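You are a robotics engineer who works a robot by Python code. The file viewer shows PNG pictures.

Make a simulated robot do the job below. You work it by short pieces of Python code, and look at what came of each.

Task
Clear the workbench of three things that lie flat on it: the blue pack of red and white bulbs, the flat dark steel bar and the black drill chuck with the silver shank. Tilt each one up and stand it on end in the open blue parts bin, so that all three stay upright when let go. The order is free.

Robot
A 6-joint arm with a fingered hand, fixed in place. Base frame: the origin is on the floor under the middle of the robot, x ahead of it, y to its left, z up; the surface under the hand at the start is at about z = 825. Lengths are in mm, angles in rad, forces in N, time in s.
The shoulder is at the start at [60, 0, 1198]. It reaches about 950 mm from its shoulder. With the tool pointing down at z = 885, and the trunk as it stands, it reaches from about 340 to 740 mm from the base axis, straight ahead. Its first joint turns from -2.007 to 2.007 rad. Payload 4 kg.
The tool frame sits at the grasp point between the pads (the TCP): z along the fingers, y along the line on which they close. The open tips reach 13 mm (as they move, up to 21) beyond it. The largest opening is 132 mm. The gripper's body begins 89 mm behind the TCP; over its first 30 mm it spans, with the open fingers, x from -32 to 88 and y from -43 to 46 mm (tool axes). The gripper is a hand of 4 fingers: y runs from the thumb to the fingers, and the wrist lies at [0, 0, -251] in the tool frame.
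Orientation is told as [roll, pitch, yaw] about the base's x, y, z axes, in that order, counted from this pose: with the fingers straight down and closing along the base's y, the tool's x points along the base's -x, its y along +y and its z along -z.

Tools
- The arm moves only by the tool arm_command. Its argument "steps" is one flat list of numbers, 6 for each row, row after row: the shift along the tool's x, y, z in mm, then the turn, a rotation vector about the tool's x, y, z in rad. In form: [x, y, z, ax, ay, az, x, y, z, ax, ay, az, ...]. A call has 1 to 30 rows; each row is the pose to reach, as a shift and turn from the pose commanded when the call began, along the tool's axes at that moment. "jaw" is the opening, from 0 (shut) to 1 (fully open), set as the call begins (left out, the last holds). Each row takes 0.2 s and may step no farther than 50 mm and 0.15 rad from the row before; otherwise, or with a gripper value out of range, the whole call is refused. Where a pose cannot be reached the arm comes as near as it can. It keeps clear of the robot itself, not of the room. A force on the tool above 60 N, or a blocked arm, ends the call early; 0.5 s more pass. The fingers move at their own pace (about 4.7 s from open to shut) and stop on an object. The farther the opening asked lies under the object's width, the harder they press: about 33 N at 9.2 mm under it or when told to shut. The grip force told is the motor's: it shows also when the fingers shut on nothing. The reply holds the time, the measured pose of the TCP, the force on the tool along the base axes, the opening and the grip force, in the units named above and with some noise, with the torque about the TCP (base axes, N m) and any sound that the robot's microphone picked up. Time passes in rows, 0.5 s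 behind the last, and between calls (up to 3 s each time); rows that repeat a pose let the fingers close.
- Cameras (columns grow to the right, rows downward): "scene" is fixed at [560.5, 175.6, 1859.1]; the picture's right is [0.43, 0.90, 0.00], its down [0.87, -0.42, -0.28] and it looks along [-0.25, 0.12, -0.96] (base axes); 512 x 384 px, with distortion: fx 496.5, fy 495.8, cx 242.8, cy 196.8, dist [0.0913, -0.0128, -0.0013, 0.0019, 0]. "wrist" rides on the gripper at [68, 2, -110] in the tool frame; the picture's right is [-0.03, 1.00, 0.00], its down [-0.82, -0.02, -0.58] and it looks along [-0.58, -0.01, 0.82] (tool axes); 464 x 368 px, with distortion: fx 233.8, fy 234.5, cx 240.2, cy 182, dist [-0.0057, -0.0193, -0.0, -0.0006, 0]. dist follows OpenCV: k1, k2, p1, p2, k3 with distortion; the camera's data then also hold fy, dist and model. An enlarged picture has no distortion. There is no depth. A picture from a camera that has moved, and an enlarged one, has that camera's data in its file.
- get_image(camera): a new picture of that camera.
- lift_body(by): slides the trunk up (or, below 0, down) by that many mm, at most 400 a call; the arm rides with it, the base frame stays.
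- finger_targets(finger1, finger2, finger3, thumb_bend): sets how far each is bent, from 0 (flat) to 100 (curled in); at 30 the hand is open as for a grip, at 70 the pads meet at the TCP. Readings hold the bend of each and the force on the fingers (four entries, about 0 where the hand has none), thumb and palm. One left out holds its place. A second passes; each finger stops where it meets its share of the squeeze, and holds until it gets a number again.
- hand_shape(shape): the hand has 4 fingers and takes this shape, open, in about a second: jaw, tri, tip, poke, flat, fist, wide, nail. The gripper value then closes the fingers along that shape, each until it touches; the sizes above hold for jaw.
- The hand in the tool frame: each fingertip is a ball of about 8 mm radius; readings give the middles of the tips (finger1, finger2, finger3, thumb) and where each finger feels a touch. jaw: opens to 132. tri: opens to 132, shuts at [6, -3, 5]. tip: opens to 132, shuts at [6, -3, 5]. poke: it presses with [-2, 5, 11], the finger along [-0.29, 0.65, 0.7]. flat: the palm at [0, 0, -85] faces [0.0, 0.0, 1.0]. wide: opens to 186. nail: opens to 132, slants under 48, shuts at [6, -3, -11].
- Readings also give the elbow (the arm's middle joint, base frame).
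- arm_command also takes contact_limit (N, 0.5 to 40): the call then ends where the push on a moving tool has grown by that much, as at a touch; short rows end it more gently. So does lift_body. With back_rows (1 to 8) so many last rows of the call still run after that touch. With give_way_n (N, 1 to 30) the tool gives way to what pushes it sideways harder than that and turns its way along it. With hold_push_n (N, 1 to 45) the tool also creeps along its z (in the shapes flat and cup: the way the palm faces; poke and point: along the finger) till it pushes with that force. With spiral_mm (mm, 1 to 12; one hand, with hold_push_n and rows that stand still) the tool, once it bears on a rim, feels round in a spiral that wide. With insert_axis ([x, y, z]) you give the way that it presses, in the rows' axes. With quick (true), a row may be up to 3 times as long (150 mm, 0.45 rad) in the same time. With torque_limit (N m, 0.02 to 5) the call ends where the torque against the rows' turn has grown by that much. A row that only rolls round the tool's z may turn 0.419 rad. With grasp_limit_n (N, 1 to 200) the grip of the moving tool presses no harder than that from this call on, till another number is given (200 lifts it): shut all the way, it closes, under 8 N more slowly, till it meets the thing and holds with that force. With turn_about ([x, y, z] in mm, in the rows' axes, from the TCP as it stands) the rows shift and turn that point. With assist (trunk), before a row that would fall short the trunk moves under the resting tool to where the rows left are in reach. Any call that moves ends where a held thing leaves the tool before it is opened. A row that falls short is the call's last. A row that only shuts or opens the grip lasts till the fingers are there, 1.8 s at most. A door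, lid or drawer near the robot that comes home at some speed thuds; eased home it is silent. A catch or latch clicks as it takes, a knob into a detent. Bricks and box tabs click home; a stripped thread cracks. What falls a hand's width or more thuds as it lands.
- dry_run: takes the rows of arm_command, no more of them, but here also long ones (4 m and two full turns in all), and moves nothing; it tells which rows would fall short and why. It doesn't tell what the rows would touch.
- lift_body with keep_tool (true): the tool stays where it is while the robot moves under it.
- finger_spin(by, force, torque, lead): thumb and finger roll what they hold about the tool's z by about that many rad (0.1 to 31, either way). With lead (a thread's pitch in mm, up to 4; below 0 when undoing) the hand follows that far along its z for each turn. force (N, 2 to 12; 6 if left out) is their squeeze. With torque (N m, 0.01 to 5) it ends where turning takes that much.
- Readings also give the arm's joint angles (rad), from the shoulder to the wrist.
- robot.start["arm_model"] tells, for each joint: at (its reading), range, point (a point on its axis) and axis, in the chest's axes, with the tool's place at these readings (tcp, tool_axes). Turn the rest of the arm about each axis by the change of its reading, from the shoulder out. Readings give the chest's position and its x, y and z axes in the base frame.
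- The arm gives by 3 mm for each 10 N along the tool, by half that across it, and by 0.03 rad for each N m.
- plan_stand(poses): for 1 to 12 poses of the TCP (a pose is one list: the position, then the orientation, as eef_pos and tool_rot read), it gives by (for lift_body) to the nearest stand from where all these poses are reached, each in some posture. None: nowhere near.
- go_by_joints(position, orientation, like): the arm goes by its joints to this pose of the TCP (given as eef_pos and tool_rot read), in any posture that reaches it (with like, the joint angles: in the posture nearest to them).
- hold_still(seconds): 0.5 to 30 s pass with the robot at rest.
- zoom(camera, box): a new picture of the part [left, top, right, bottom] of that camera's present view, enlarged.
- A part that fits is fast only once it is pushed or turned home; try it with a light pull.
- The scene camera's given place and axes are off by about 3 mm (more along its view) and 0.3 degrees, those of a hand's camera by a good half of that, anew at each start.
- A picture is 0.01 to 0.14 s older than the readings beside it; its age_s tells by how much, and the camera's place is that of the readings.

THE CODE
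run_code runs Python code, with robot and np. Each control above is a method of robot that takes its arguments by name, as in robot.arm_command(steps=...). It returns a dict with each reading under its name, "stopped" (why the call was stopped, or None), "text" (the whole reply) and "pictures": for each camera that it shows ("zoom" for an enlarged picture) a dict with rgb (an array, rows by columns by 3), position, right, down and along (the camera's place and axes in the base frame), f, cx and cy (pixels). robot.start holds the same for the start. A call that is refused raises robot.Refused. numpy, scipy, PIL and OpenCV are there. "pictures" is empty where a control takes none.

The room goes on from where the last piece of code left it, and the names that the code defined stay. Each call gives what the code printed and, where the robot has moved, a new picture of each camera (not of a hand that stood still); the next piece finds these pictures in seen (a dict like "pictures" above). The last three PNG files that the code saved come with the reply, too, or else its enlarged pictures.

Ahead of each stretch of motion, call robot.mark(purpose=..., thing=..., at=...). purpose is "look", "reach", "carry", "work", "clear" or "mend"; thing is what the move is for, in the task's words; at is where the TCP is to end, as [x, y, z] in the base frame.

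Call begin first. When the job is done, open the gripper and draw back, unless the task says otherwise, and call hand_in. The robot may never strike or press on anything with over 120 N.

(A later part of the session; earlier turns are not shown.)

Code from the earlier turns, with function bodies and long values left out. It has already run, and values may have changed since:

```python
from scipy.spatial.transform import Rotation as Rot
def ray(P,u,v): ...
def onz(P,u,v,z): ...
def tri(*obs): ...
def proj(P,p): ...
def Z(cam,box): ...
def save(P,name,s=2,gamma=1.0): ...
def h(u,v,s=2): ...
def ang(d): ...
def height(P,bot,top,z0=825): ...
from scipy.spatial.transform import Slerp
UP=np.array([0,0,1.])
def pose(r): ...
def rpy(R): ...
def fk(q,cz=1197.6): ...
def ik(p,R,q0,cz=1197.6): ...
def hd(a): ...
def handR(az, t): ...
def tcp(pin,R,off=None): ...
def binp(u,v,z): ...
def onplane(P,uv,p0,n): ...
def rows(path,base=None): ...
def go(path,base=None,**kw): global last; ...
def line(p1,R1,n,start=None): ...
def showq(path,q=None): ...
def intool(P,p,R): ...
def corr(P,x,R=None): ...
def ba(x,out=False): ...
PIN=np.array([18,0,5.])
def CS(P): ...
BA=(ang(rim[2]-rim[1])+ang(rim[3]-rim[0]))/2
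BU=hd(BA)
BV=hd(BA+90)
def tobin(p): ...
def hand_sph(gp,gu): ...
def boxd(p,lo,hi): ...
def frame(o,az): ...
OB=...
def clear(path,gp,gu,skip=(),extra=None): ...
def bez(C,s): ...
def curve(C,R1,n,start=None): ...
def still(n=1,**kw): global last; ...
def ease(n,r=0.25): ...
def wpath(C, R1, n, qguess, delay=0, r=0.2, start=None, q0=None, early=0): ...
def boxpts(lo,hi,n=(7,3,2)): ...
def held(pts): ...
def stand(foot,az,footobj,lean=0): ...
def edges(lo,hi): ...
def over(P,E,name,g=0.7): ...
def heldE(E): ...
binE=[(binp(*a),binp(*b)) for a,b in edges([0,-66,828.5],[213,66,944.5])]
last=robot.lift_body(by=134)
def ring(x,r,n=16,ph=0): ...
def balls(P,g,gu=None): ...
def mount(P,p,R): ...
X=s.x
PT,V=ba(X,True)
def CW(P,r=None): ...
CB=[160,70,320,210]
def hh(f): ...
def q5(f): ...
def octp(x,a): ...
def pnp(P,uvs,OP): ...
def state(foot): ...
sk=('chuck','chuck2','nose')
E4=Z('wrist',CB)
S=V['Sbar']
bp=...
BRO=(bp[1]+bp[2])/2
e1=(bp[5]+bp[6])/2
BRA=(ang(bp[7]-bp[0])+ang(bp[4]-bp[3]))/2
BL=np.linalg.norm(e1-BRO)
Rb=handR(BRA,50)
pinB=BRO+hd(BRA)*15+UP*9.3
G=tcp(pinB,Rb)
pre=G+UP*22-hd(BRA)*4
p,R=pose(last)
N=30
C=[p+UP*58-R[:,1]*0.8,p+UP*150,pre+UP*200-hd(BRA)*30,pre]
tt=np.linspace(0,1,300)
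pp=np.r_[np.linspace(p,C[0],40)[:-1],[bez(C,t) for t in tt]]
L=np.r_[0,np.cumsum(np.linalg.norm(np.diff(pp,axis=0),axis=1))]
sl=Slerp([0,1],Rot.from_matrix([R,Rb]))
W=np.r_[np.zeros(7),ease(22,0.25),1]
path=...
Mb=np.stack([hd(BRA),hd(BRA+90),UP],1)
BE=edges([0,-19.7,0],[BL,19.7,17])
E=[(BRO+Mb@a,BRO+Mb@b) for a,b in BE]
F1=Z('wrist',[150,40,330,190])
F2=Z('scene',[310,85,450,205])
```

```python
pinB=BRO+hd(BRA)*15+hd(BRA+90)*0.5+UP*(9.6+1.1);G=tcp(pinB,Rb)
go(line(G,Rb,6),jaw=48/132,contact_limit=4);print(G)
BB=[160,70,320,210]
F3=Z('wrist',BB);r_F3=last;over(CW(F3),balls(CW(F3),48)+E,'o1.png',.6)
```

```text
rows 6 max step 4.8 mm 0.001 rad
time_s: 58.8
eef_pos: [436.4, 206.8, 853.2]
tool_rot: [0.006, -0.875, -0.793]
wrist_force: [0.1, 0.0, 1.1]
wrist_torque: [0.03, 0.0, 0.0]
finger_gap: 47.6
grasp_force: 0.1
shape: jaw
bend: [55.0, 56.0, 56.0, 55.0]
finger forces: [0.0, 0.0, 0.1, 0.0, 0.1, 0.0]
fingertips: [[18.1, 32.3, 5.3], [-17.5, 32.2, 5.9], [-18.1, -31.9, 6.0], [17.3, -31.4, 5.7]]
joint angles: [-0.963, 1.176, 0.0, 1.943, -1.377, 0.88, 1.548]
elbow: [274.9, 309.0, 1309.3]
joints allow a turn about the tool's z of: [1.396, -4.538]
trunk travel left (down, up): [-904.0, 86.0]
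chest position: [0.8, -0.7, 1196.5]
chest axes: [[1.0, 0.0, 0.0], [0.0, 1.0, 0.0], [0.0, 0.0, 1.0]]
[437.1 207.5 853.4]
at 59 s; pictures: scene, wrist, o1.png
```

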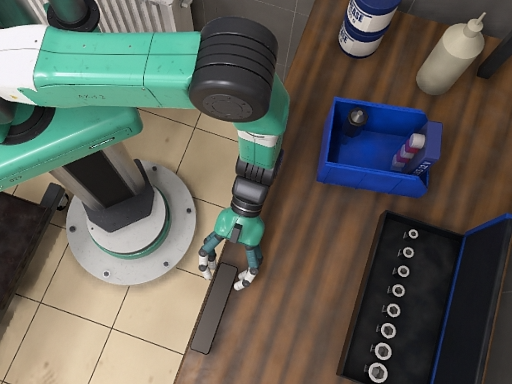

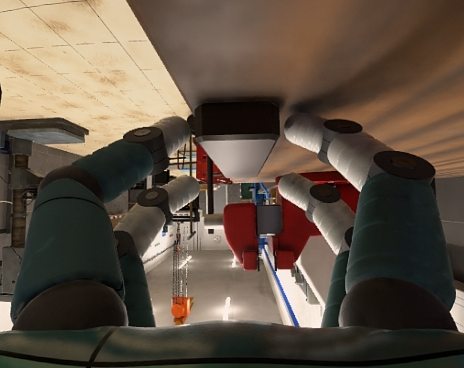

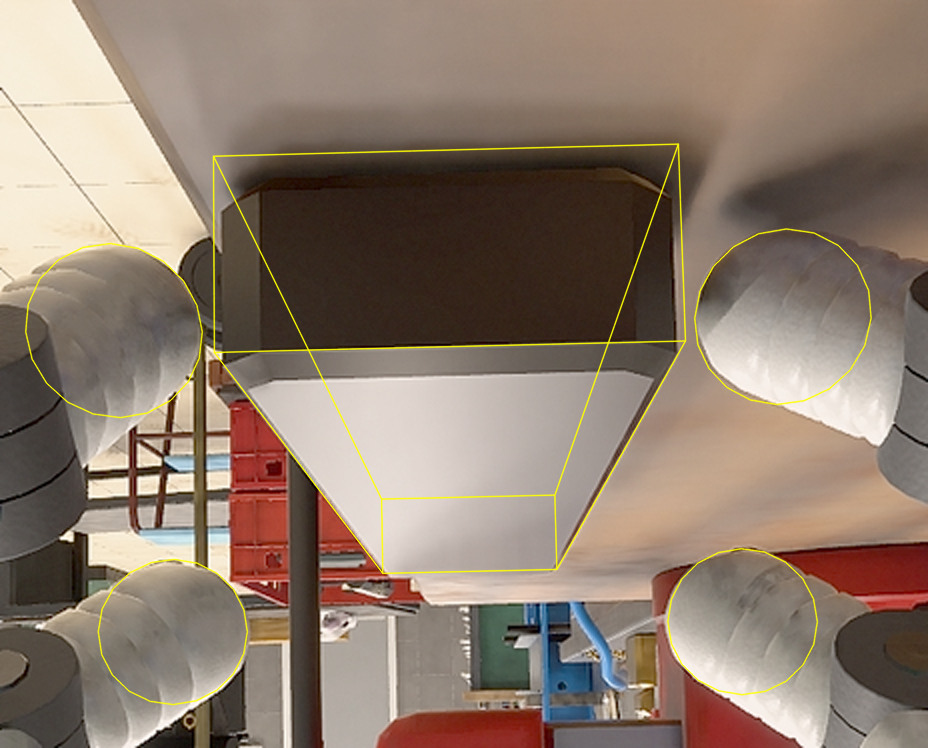

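```python
still(1,jaw=20/132)
F4=Z('wrist',BB);r_F4=last;save(F4,'f4.png',2,.55)
Pg,Rg0=pose(last);Rg=Rot.from_matrix([Rg0,pose(r_F3)[1]]).mean().as_matrix()
Rto=Rg.T@Mb;pinobj=np.array([15,0,9.3]);pto=PIN-Rto@pinobj
pin0=Pg+Rg0@PIN;piv=pin0+Mb@(np.array([BL-0.8,0,0])-pinobj)
path=[]
for f in 90*ease(22,0.25):
    Q=Rot.from_rotvec(Mb[:,1]*np.radians(f)).as_matrix()
    path.append((piv+Q@(Pg-piv)+UP*(1.5*min(f/5,1)+1.5*np.clip((f-75)/15,0,1)),Q@Rg0))
showq(path[::3]);clear(path,33,10,skip=('bar',))
print(robot.dry_run(steps=rows(path))['text'])
```

```text
time_s: 60.2
eef_pos: [436.3, 206.4, 853.1]
tool_rot: [0.007, -0.876, -0.791]
wrist_force: [0.3, 0.0, 0.8]
mean force: [-0.36, -0.69, 0.23]
wrist_torque: [-0.06, 0.0, -0.02]
finger_gap: 27.6
grasp_force: 27.7
shape: jaw
bend: [60.0, 73.0, 73.0, 60.0]
finger forces: [28.1, 0.0, 0.1, 0.0, 28.4, 0.0]
fingertips: [[18.0, 25.0, 5.4], [-18.0, 5.2, -1.7], [-17.1, -4.7, -1.4], [17.9, -23.8, 5.0]]
touch: [[19.1, 20.7, 5.2], -, -, [18.4, -19.2, 4.9]]
joint angles: [-0.963, 1.176, 0.0, 1.944, -1.379, 0.88, 1.55]
elbow: [274.9, 309.0, 1309.3]
joints allow a turn about the tool's z of: [1.396, -4.538]
trunk travel left (down, up): [-904.0, 86.0]
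chest position: [0.8, -0.8, 1196.5]
chest axes: [[1.0, 0.0, 0.0], [0.0, 1.0, 0.0001], [0.0, -0.0001, 1.0]]
[436.3 206.4 853.6] [-0.96, 1.17, 0.0, 1.95, -1.38, 0.88, 1.55] 0.0
[439.6 203.1 874.2] [-0.9, 1.06, 0.0, 2.02, -1.4, 0.76, 1.49] 0.0
[452.5 190.1 913.6] [-0.71, 0.85, 0.0, 2.1, -1.28, 0.49, 1.16] 0.0
[473.2 169.3 947.4] [-0.49, 0.73, 0.0, 2.05, -0.53, 0.35, 0.21] 0.0
[499.8 142.5 971.5] [-0.26, 0.73, 0.0, 1.88, 0.16, 0.59, -0.65] 0.0
[530.2 112.1 984. ] [-0.08, 0.85, 0.0, 1.6, 0.36, 0.97, -0.94] 0.0
[557.7  84.4 985.8] [0.04, 1.04, 0.0, 1.27, 0.43, 1.35, -1.02] 0.0
[564.2  77.8 984.8] [0.06, 1.1, 0.0, 1.17, 0.45, 1.44, -1.03] 0.0
{'table': (2.7, 0)}
rows 22 max step 15.0 mm 0.095 rad
every row is in reach
fingertips at the last pose, as now bent (base frame): [[570.0, 108.0, 990.0], [578.0, 72.0, 972.0], [571.0, 65.0, 972.0], [535.0, 74.0, 991.0]]
at 60 s; pictures: scene, wrist, f4.png
```

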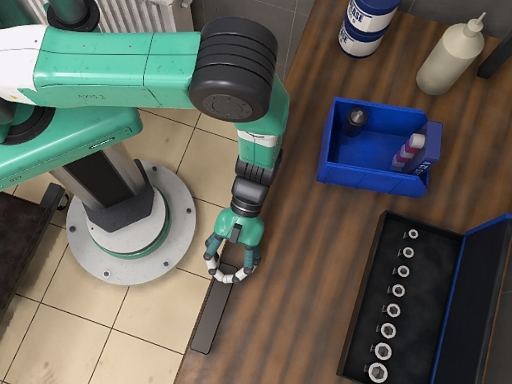

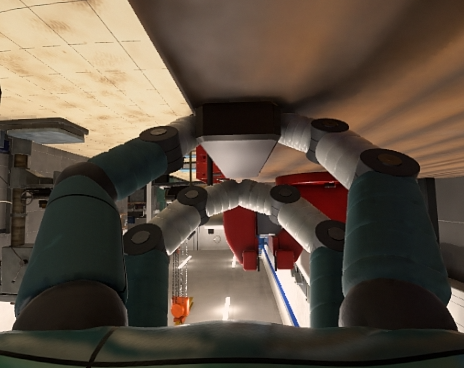

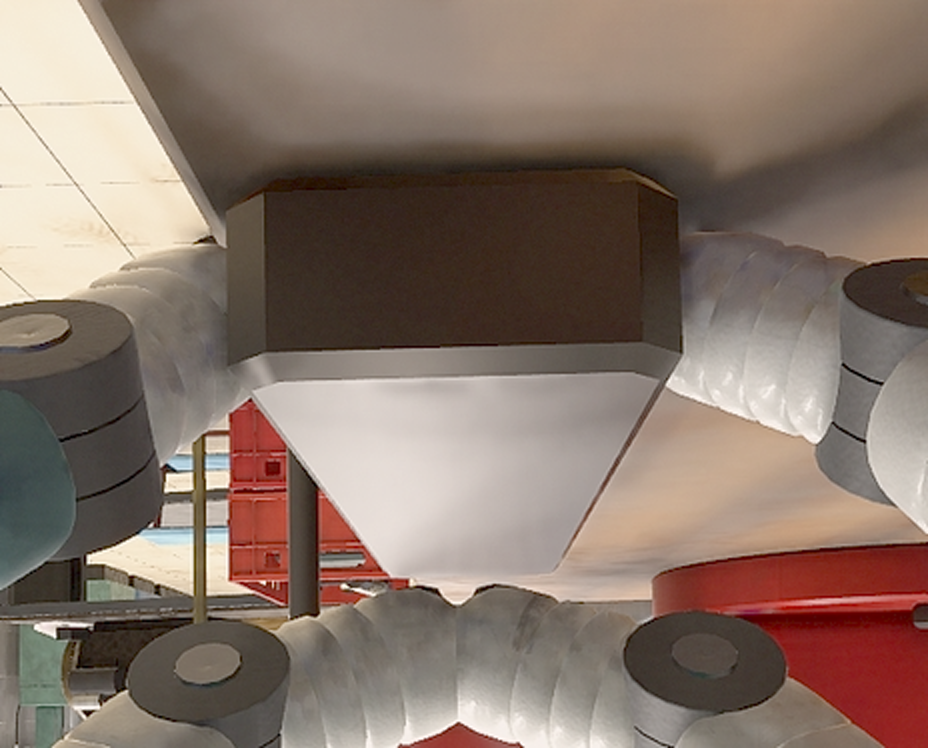

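```python
robot.mark(purpose='work',thing='flat dark steel bar',at=[float(x) for x in path[-1][0]])
go(path);print(path[-1][0])
state([BL,0,9])
F5=Z('wrist',BB);r_F5=last;save(F5,'f5.png',2,.55)
F6=Z('scene',[130,300,240,384]);over(CS(F6),heldE(BE),'o2.png',.6)
```

```text
rows 22 max step 15.0 mm 0.095 rad
time_s: 64.8
eef_pos: [564.1, 78.9, 984.0]
tool_rot: [-0.008, 0.705, -0.801]
wrist_force: [-0.9, -1.4, -0.3]
wrist_torque: [-0.02, 0.02, 0.02]
finger_gap: 26.7
grasp_force: 24.7
shape: jaw
bend: [60.0, 73.0, 73.0, 60.0]
finger forces: [24.7, 0.0, 0.0, 0.0, 26.0, 0.0]
fingertips: [[18.0, 25.0, 5.4], [-17.9, 5.0, -0.5], [-18.0, -5.4, 0.7], [17.9, -23.8, 5.0]]
touch: [[18.2, 20.7, 5.5], -, -, [17.4, -19.2, 5.1]]
joint angles: [0.059, 1.107, 0.0, 1.157, 0.449, 1.456, -1.021]
elbow: [426.1, -22.6, 1335.3]
joints allow a turn about the tool's z of: [4.014, -1.92]
trunk travel left (down, up): [-904.0, 86.0]
chest position: [0.7, -1.0, 1196.5]
chest axes: [[1.0, 0.0, 0.0001], [0.0, 1.0, 0.0003], [-0.0001, -0.0003, 1.0]]
[564.2  77.8 984.8]
foot [-186.2 -465.2  828.3] top leans (u,v) deg [0.3, -0.62]
at 65 s; pictures: scene, wrist, f5.png, o2.png
```

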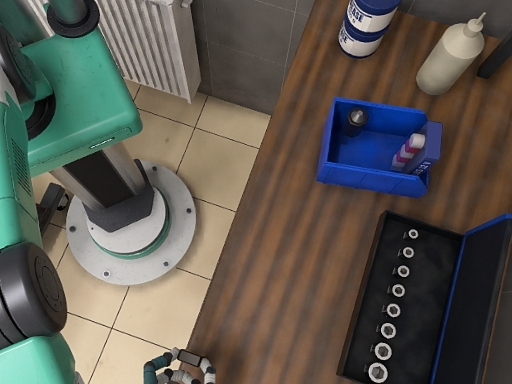

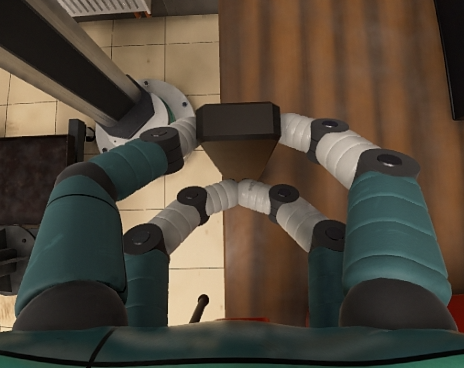

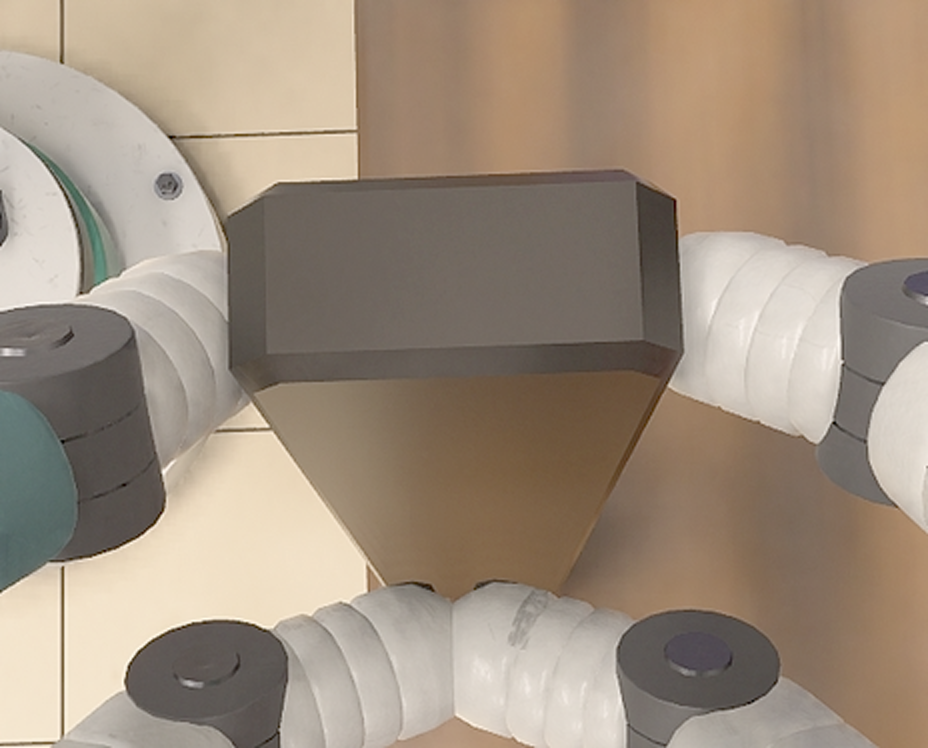

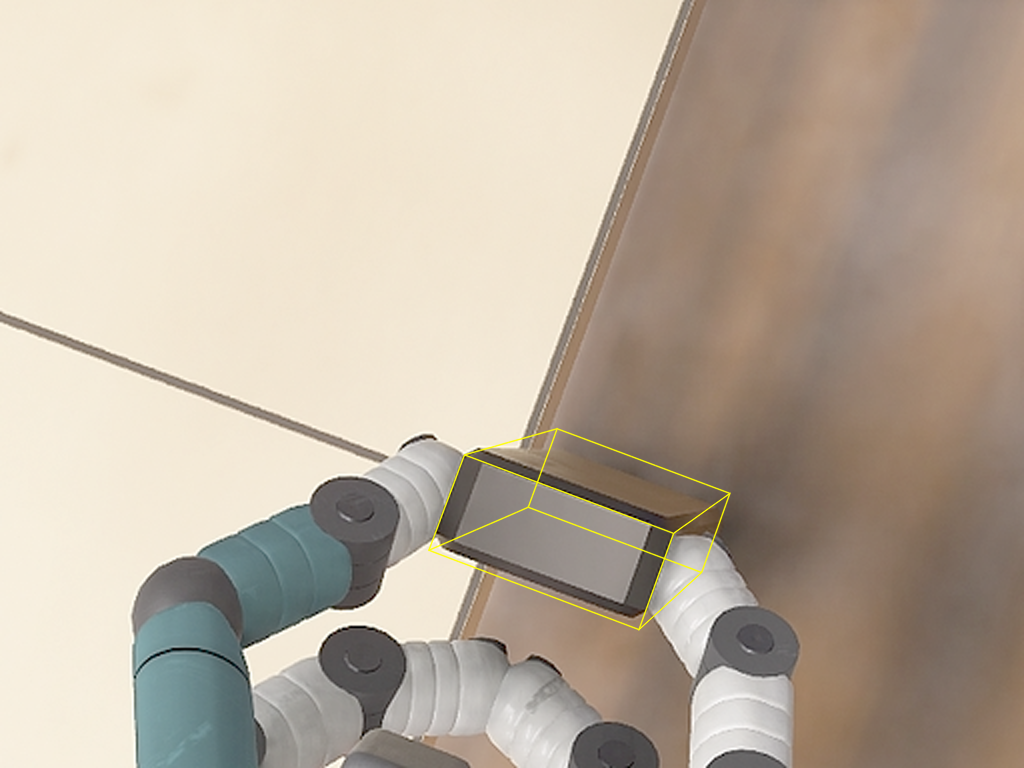

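```python
def axis_from_edges(P,Lft,Rgt):
    Q=corr(mount(P,np.zeros(3),np.eye(3)),X[:6]);ns=[]
    for a,b in(Lft,Rgt): ns.append(np.cross(ray(Q,*h(*a))[1],ray(Q,*h(*b))[1]))
    d=np.cross(*ns);d/=np.linalg.norm(d);return d*np.sign(d[2])
Rto0=Rto.copy()
d4=axis_from_edges(F4,((229,368),(388,573)),((681,352),(557,569)));d5=axis_from_edges(F5,((230,371),(384,586)),((682,354),(560,590)))
print(np.degrees(Rto0.T@d4)[1:].round(2).tolist(),np.degrees(Rto0.T@d5)[1:].round(2).tolist())
Rto=Rot.from_rotvec(np.cross(d4,d5)).as_matrix()@Rto0;pto=PIN-Rto@pinobj;state([BL,0,9])
Po,Ro=stand(binp(92,-47,975),BA-90,[BL,0,9]);Pl,Rl=stand(binp(92,-47,829),BA-90,[BL,0,9])
p,R=pose(last)
path=curve([p+UP*110,(p+Po)/2+UP*100+hd(45)*35,Po-BV*120+UP*5,Po],Ro,26)
BRP=boxpts([0,-20,0],[BL,20,18],(19,3,2));OB.pop('bar')
clear(path,33,10);clear(path[3:],0,0,extra=held(BRP));showq(path[::5])
clear([(Pl,Rl)],55,55);clear([(Pl,Rl)],0,0,extra=held(BRP))
print(robot.dry_run(steps=rows(path))['text'])
```

```text
[0.22, -0.24] [0.34, 1.3]
foot [-186.5 -469.6  828.4] top leans (u,v) deg [0.44, 0.92]
{}
{'right': (30.6, 19), 'table': (31.9, 0), 'packB': (36.0, 21)}
[564.1  78.9 984.6] [0.06, 1.1, 0.0, 1.16, 0.45, 1.46, -1.02] 0.0
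[ 554.8  118.  1050.8] [-0.01, 0.98, 0.0, 1.2, 0.47, 1.52, -0.95] 0.0
[ 524.4  247.  1110. ] [-0.23, 0.88, 0.0, 1.21, 0.56, 1.52, -0.77] 0.0
[ 486.6  385.9 1133.5] [-0.47, 0.91, 0.0, 1.06, 0.64, 1.52, -0.56] 0.0
[ 425.   515.3 1133.3] [-0.7, 1.01, 0.0, 0.85, 0.7, 1.5, -0.36] 0.0
[ 387.3  551.7 1130.4] [-0.78, 1.01, 0.0, 0.86, 0.72, 1.45, -0.32] 0.0
{'right': (15.5, 0), 'packB': (17.1, 0)}
{'right': (10.0, 0), 'table': (3.5, 0), 'packB': (36.0, 0)}
rows 26 max step 29.2 mm 0.009 rad
every row is in reach
fingertips at the last pose, as now bent (base frame): [[388.0, 582.0, 1135.0], [401.0, 548.0, 1115.0], [395.0, 540.0, 1115.0], [359.0, 542.0, 1135.0]]
at 65 s; pictures: scene, wrist
```

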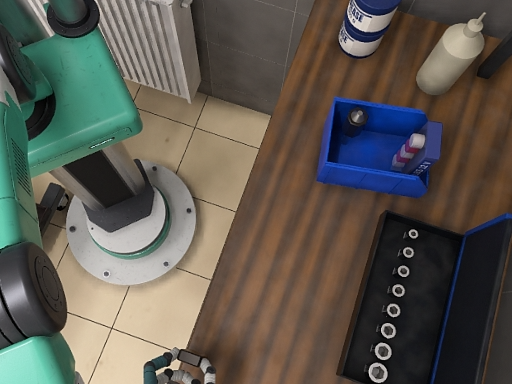

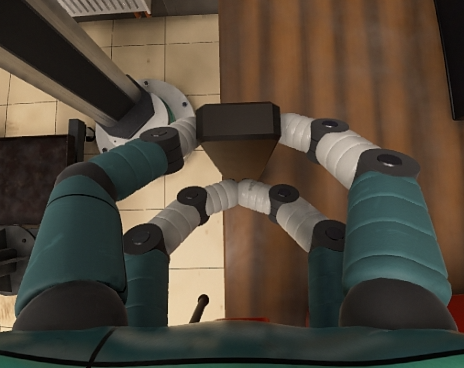

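```python
robot.mark(purpose='carry',thing='flat dark steel bar',at=[float(x) for x in Pl])
go(path);state([BL,0,9])
F7=Z('wrist',BB);r_F7=last;save(F7,'f7.png',2,.55)
F8=Z('wrist',[120,30,360,230]);over(CW(F8),binE,'o1.png',.6)
```

```text
rows 26 max step 29.2 mm 0.009 rad
time_s: 71.2
eef_pos: [386.1, 552.4, 1127.5]
tool_rot: [0.002, 0.713, -0.623]
wrist_force: [1.1, 0.4, -9.8]
wrist_torque: [-0.12, -0.13, 0.01]
finger_gap: 26.0
grasp_force: 20.5
shape: jaw
bend: [59.0, 73.0, 72.0, 61.0]
finger forces: [21.1, 0.0, 0.1, 0.0, 21.0, 0.1]
fingertips: [[17.9, 25.8, 5.7], [-17.9, 5.0, -0.5], [-18.0, -5.4, 0.7], [17.9, -23.8, 5.0]]
touch: [[18.2, 21.1, 5.2], -, -, [17.6, -18.6, 5.0]]
joint angles: [-0.78, 1.005, 0.0, 0.88, 0.71, 1.44, -0.332]
elbow: [310.1, 245.8, 1375.4]
joints allow a turn about the tool's z of: [3.316, -2.618]
trunk travel left (down, up): [-904.0, 86.0]
chest position: [0.6, 0.4, 1197.0]
chest axes: [[1.0, 0.0, -0.0004], [0.0, 1.0, -0.0006], [0.0004, 0.0006, 1.0]]
foot [ 92.2 -47.  972. ] top leans (u,v) deg [-0.16, 0.52]
at 71 s; pictures: scene, wrist, f7.png, o1.png
```

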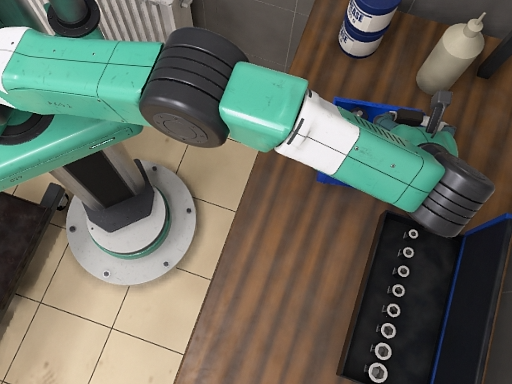

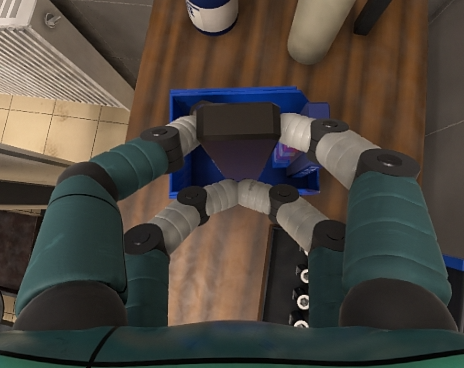

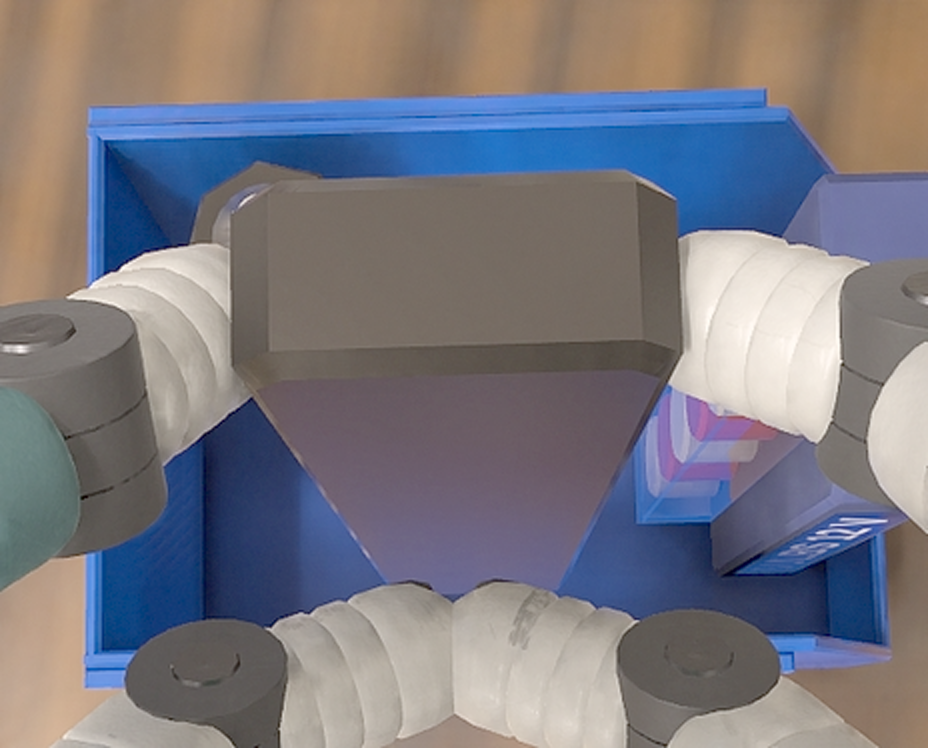

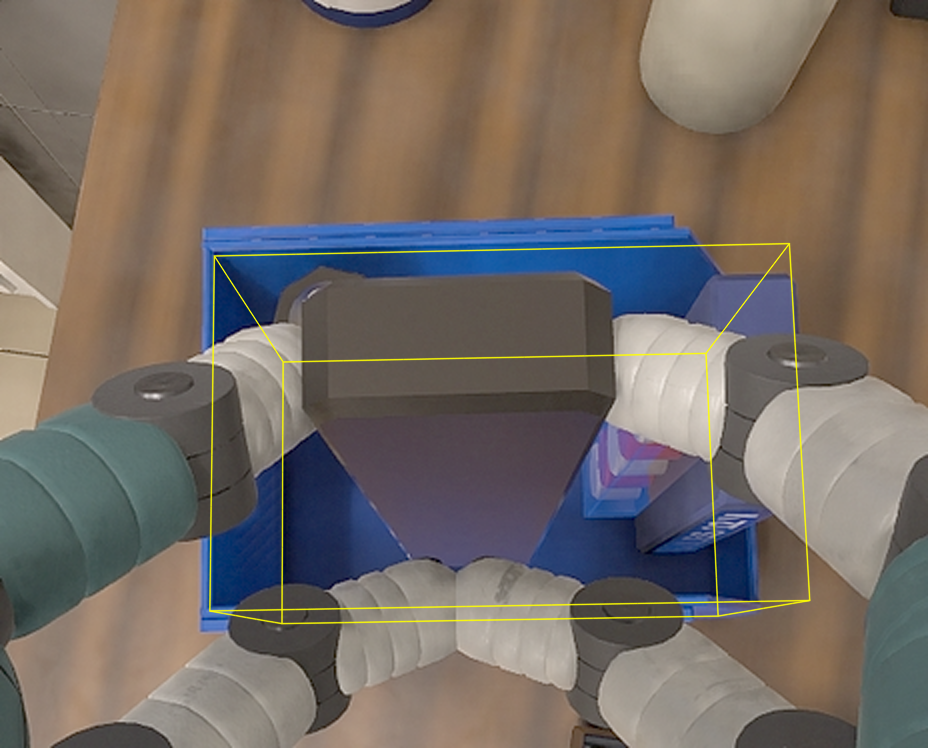

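```python
d7=axis_from_edges(F7,((233,368),(386,585)),((682,351),(560,591)));print(np.degrees(Rto0.T@d7)[1:].round(2).tolist())
Rto=Rot.from_rotvec(np.cross(d4,d7)).as_matrix()@Rto0;pto=PIN-Rto@(pinobj-[0.5,0,0])
Pl,Rl=stand(binp(92,-46,829.5),BA-90,[BL,0,9],lean=0.4)
go(line(Pl+UP*7,Rl,12));state([BL,0,9])
if not last['stopped']:
    p,R=pose(last)
    go([(p-UP*i*0.7,R) for i in range(1,23)],contact_limit=8);state([BL,0,9])
F9=Z('wrist',BB);save(F9,'f9.png',2,.55)
```

```text
[0.4, 1.32]
rows 12 max step 15.0 mm 0.002 rad
time_s: 74.2
eef_pos: [387.3, 550.3, 991.9]
tool_rot: [-0.005, 0.73, -0.634]
wrist_force: [-0.6, 0.5, -9.9]
wrist_torque: [-0.16, -0.1, 0.02]
finger_gap: 26.0
grasp_force: 21.2
shape: jaw
bend: [59.0, 73.0, 72.0, 61.0]
finger forces: [20.9, 0.0, 0.0, 0.0, 21.2, 0.0]
fingertips: [[17.9, 25.8, 5.7], [-17.9, 5.0, -0.5], [-18.0, -5.4, 0.7], [17.9, -23.8, 5.0]]
touch: [[18.4, 20.7, 4.1], -, -, [18.0, -18.7, 4.6]]
joint angles: [-0.773, 1.176, 0.0, 0.972, 0.764, 1.253, -0.511]
elbow: [326.8, 264.4, 1314.0]
joints allow a turn about the tool's z of: [3.491, -2.443]
trunk travel left (down, up): [-904.0, 86.0]
chest position: [0.7, 0.6, 1196.9]
chest axes: [[1.0, 0.0, -0.0004], [0.0, 1.0, -0.0007], [0.0004, 0.0007, 1.0]]
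foot [ 90.7 -46.6 836.2] top leans (u,v) deg [0.07, -0.43]
rows 22 max step 0.7 mm 0.000 rad
time_s: 77.3
eef_pos: [387.4, 550.7, 987.3]
tool_rot: [-0.005, 0.733, -0.634]
wrist_force: [-0.3, 0.7, -4.0]
wrist_torque: [-0.07, -0.09, 0.02]
finger_gap: 26.0
grasp_force: 21.3
shape: jaw
bend: [59.0, 73.0, 72.0, 61.0]
finger forces: [22.0, 0.0, 0.0, 0.1, 21.4, 0.0]
fingertips: [[17.9, 25.8, 5.7], [-17.9, 5.0, -0.5], [-18.0, -5.4, 0.7], [17.9, -23.8, 5.0]]
touch: [[18.2, 21.0, 5.4], -, -, [17.9, -19.5, 4.8]]
joint angles: [-0.771, 1.187, 0.0, 0.965, 0.768, 1.253, -0.517]
elbow: [326.8, 262.4, 1309.1]
joints allow a turn about the tool's z of: [3.491, -2.443]
trunk travel left (down, up): [-904.0, 86.0]
chest position: [0.4, 0.1, 1196.9]
chest axes: [[1.0, 0.0, -0.0002], [0.0, 1.0, -0.0003], [0.0002, 0.0003, 1.0]]
stopped in row 13: the force on the tool changed by as much as was asked; the commanded pose now lies on the row's line, as far along as the tool got
foot [ 91.1 -46.  831.6] top leans (u,v) deg [0.07, -0.6]
at 77 s; pictures: scene, wrist, f9.png
```

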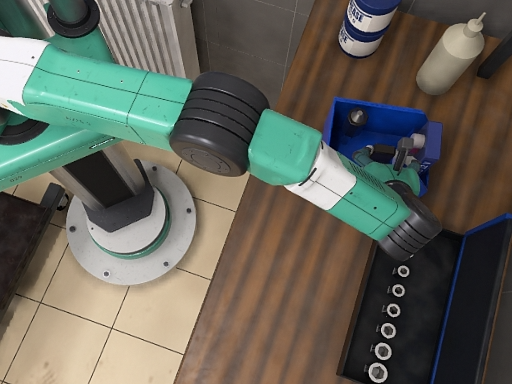

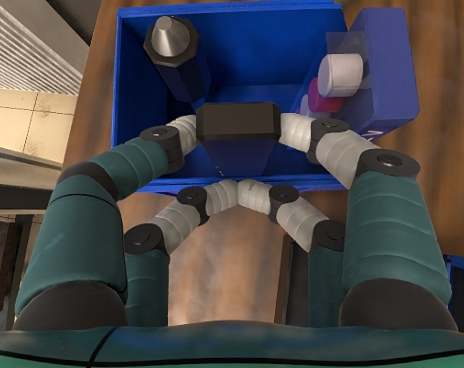

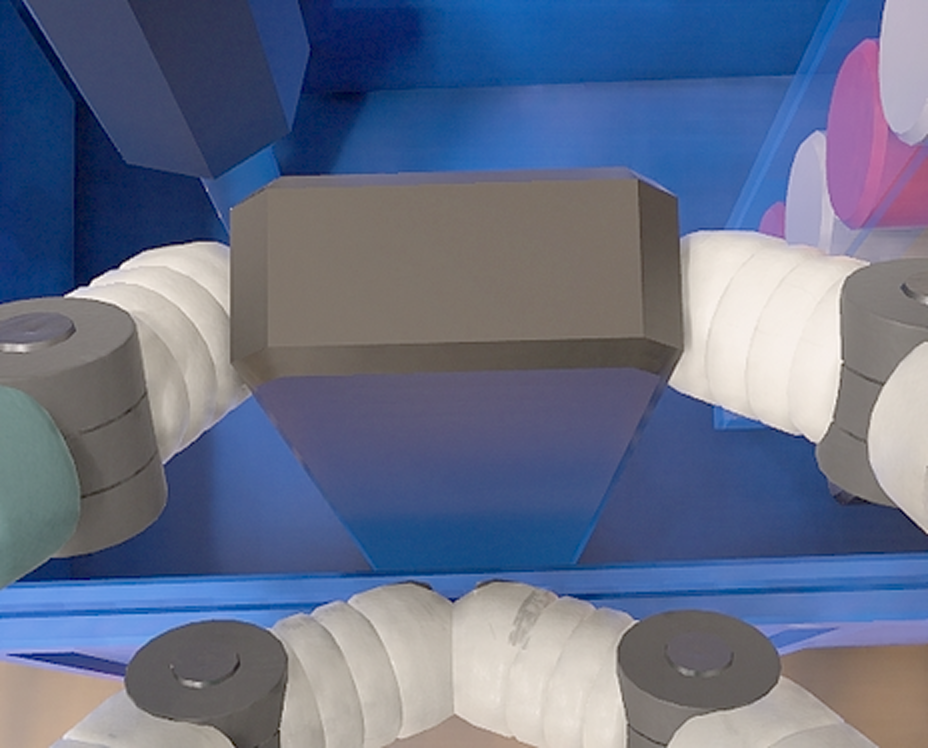

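```python
p,R=pose(last)
go([(p-UP*0.7,R),(p-UP*1.4,R),(p-UP*1.4,R)],grasp_limit_n=12);state([BL,0,9])
mf=np.array(last.get('mean force',last['wrist_force']))
if abs(mf[2])<3 and np.linalg.norm(mf[:2])<2:
    robot.mark(purpose='clear',thing='flat dark steel bar',at=[float(x) for x in p+UP*70])
    still(1,jaw=56/132)
F9=Z('wrist',BB);save(F9,'f9.png',2,.55)
```

```text
rows 3 max step 0.7 mm 0.000 rad
time_s: 78.4
eef_pos: [386.9, 551.0, 987.4]
tool_rot: [-0.005, 0.733, -0.634]
wrist_force: [-0.9, 0.8, -2.4]
wrist_torque: [-0.03, -0.06, 0.03]
finger_gap: 25.3
grasp_force: 11.9
shape: jaw
bend: [59.0, 72.0, 72.0, 61.0]
finger forces: [13.8, 0.0, 0.1, 0.0, 13.2, 0.0]
fingertips: [[17.5, 26.0, 5.3], [-17.2, 5.7, 1.5], [-18.3, -5.5, 0.9], [18.8, -23.7, 6.2]]
touch: [[17.9, 21.1, 5.9], -, -, [18.7, -19.4, 6.0]]
joint angles: [-0.771, 1.187, 0.0, 0.967, 0.768, 1.251, -0.517]
elbow: [326.8, 262.4, 1309.1]
joints allow a turn about the tool's z of: [3.491, -2.443]
trunk travel left (down, up): [-904.0, 86.0]
chest position: [0.4, 0.2, 1197.0]
chest axes: [[1.0, 0.0, -0.0002], [0.0, 1.0, -0.0003], [0.0002, 0.0003, 1.0]]
foot [ 91.1 -45.4 831.7] top leans (u,v) deg [0.07, -0.6]
time_s: 81.0
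eef_pos: [387.5, 551.4, 987.9]
tool_rot: [-0.005, 0.736, -0.634]
wrist_force: [-0.6, 0.4, 0.7]
mean force: [0.26, 0.15, -0.66]
wrist_torque: [0.0, 0.0, -0.04]
finger_gap: 56.9
grasp_force: 0.1
shape: jaw
bend: [53.0, 53.0, 53.0, 52.0]
finger forces: [0.0, 0.0, 0.0, 0.1, 0.1, 0.0]
fingertips: [[18.3, 36.0, 5.2], [-17.8, 36.9, 4.9], [-18.5, -35.8, 4.9], [19.3, -36.2, 4.3]]
joint angles: [-0.771, 1.19, 0.0, 0.962, 0.77, 1.253, -0.517]
elbow: [328.9, 261.2, 1308.3]
joints allow a turn about the tool's z of: [3.491, -2.443]
trunk travel left (down, up): [-904.0, 86.0]
chest position: [0.3, 0.6, 1197.3]
chest axes: [[1.0, 0.0, 0.0], [0.0, 1.0, 0.0], [0.0, 0.0, 1.0]]
at 81 s; pictures: scene, wrist, f9.png
```

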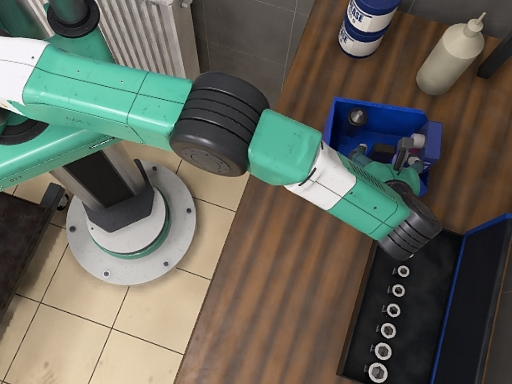

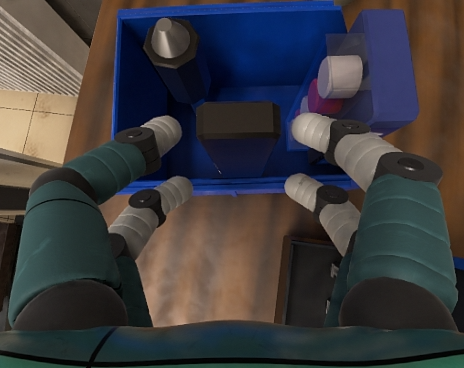

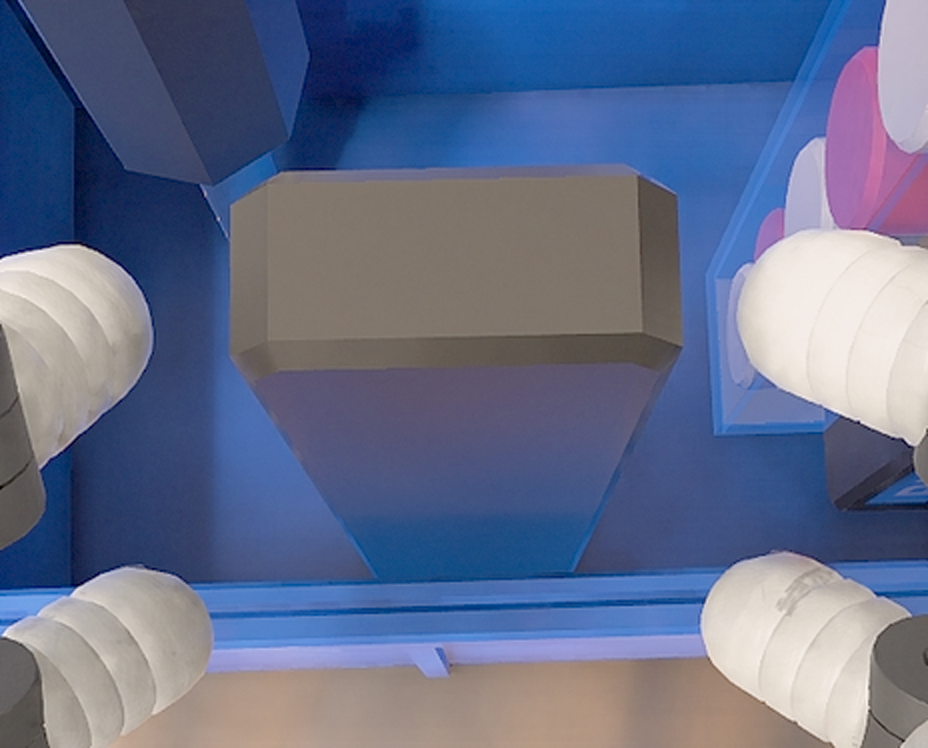

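```python
p,R=pose(last);end=p+UP*120-BV*150-BU*50
path=curve([p-R[:,2]*110,end],R,14)
OB['barB']=(tobin,[71,-55,829],[111,-37,1011]);clear(path[:3],75,75);clear(path[3:],132,132)
robot.mark(purpose='clear',thing='flat dark steel bar',at=[float(x) for x in end])
go(path,jaw=1.0,grasp_limit_n=200)
Fz=Z('scene',[310,85,450,205]);save(Fz,'fin.png',2,.7)
EE=[(binp(*a),binp(*b)) for a,b in edges([71.5,-55,831],[110.5,-37,1009.5])+edges([174.5,-40,829],[201,40,979])]+[(binp(44,32,831),binp(44,32,975))]
over(CS(Fz),EE,'o2.png')
```

```text
{'right': (19.8, 0), 'packB': (14.1, 0), 'barB': (16.4, 0)}
{}
rows 14 max step 19.2 mm 0.000 rad
time_s: 84.1
eef_pos: [479.7, 422.6, 1106.3]
tool_rot: [-0.003, 0.736, -0.634]
wrist_force: [-0.2, -0.3, 0.4]
wrist_torque: [0.02, 0.04, 0.02]
finger_gap: 131.3
grasp_force: 0.1
shape: jaw
bend: [29.0, 30.0, 30.0, 30.0]
finger forces: [0.1, 0.1, 0.0, 0.0, 0.0, 0.1]
fingertips: [[17.8, 74.0, 4.4], [-17.6, 74.6, 5.0], [-18.3, -73.9, 5.4], [19.3, -73.8, 5.8]]
joint angles: [-0.527, 1.014, 0.0, 0.942, 0.661, 1.543, -0.553]
elbow: [365.0, 176.8, 1372.8]
joints allow a turn about the tool's z of: [3.491, -2.443]
trunk travel left (down, up): [-904.0, 86.0]
chest position: [0.3, 0.6, 1197.3]
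chest axes: [[1.0, 0.0, 0.0], [0.0, 1.0, 0.0], [0.0, 0.0, 1.0]]
at 84 s; pictures: scene, wrist, fin.png, o2.png
```

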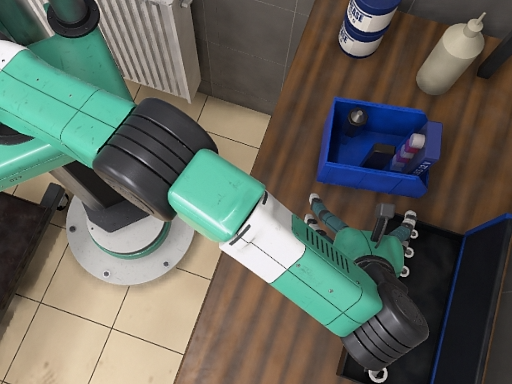

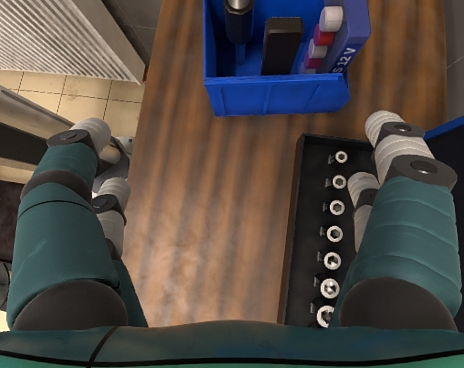

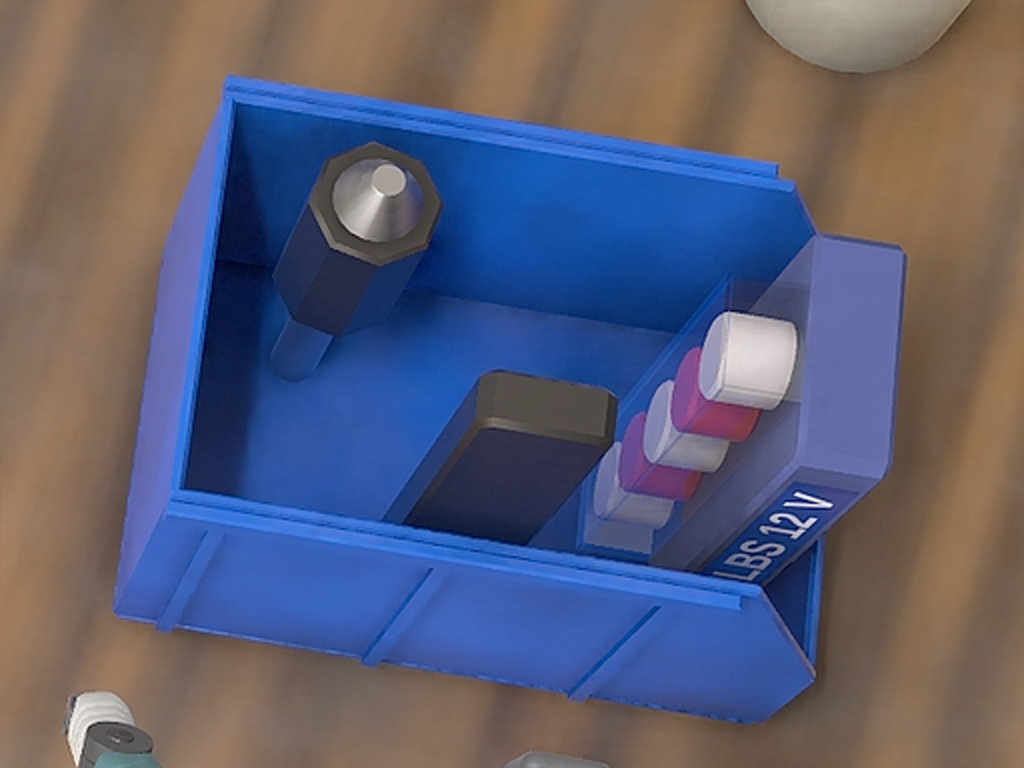

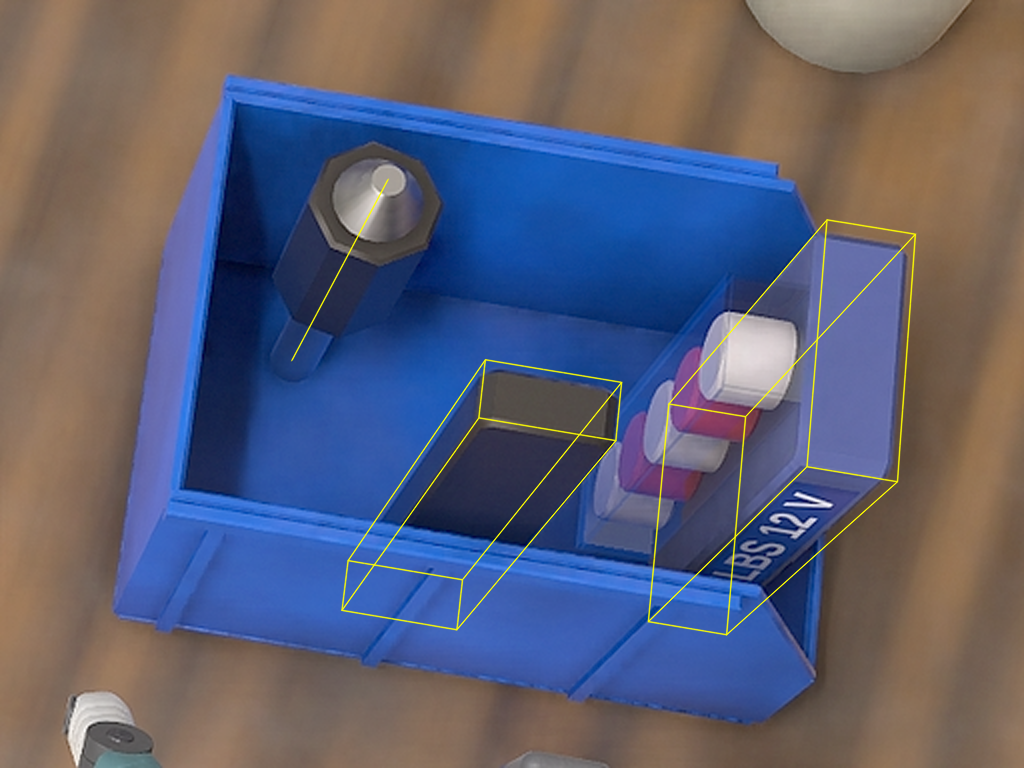

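Request:
hand_in()

```text
Handed in.
```

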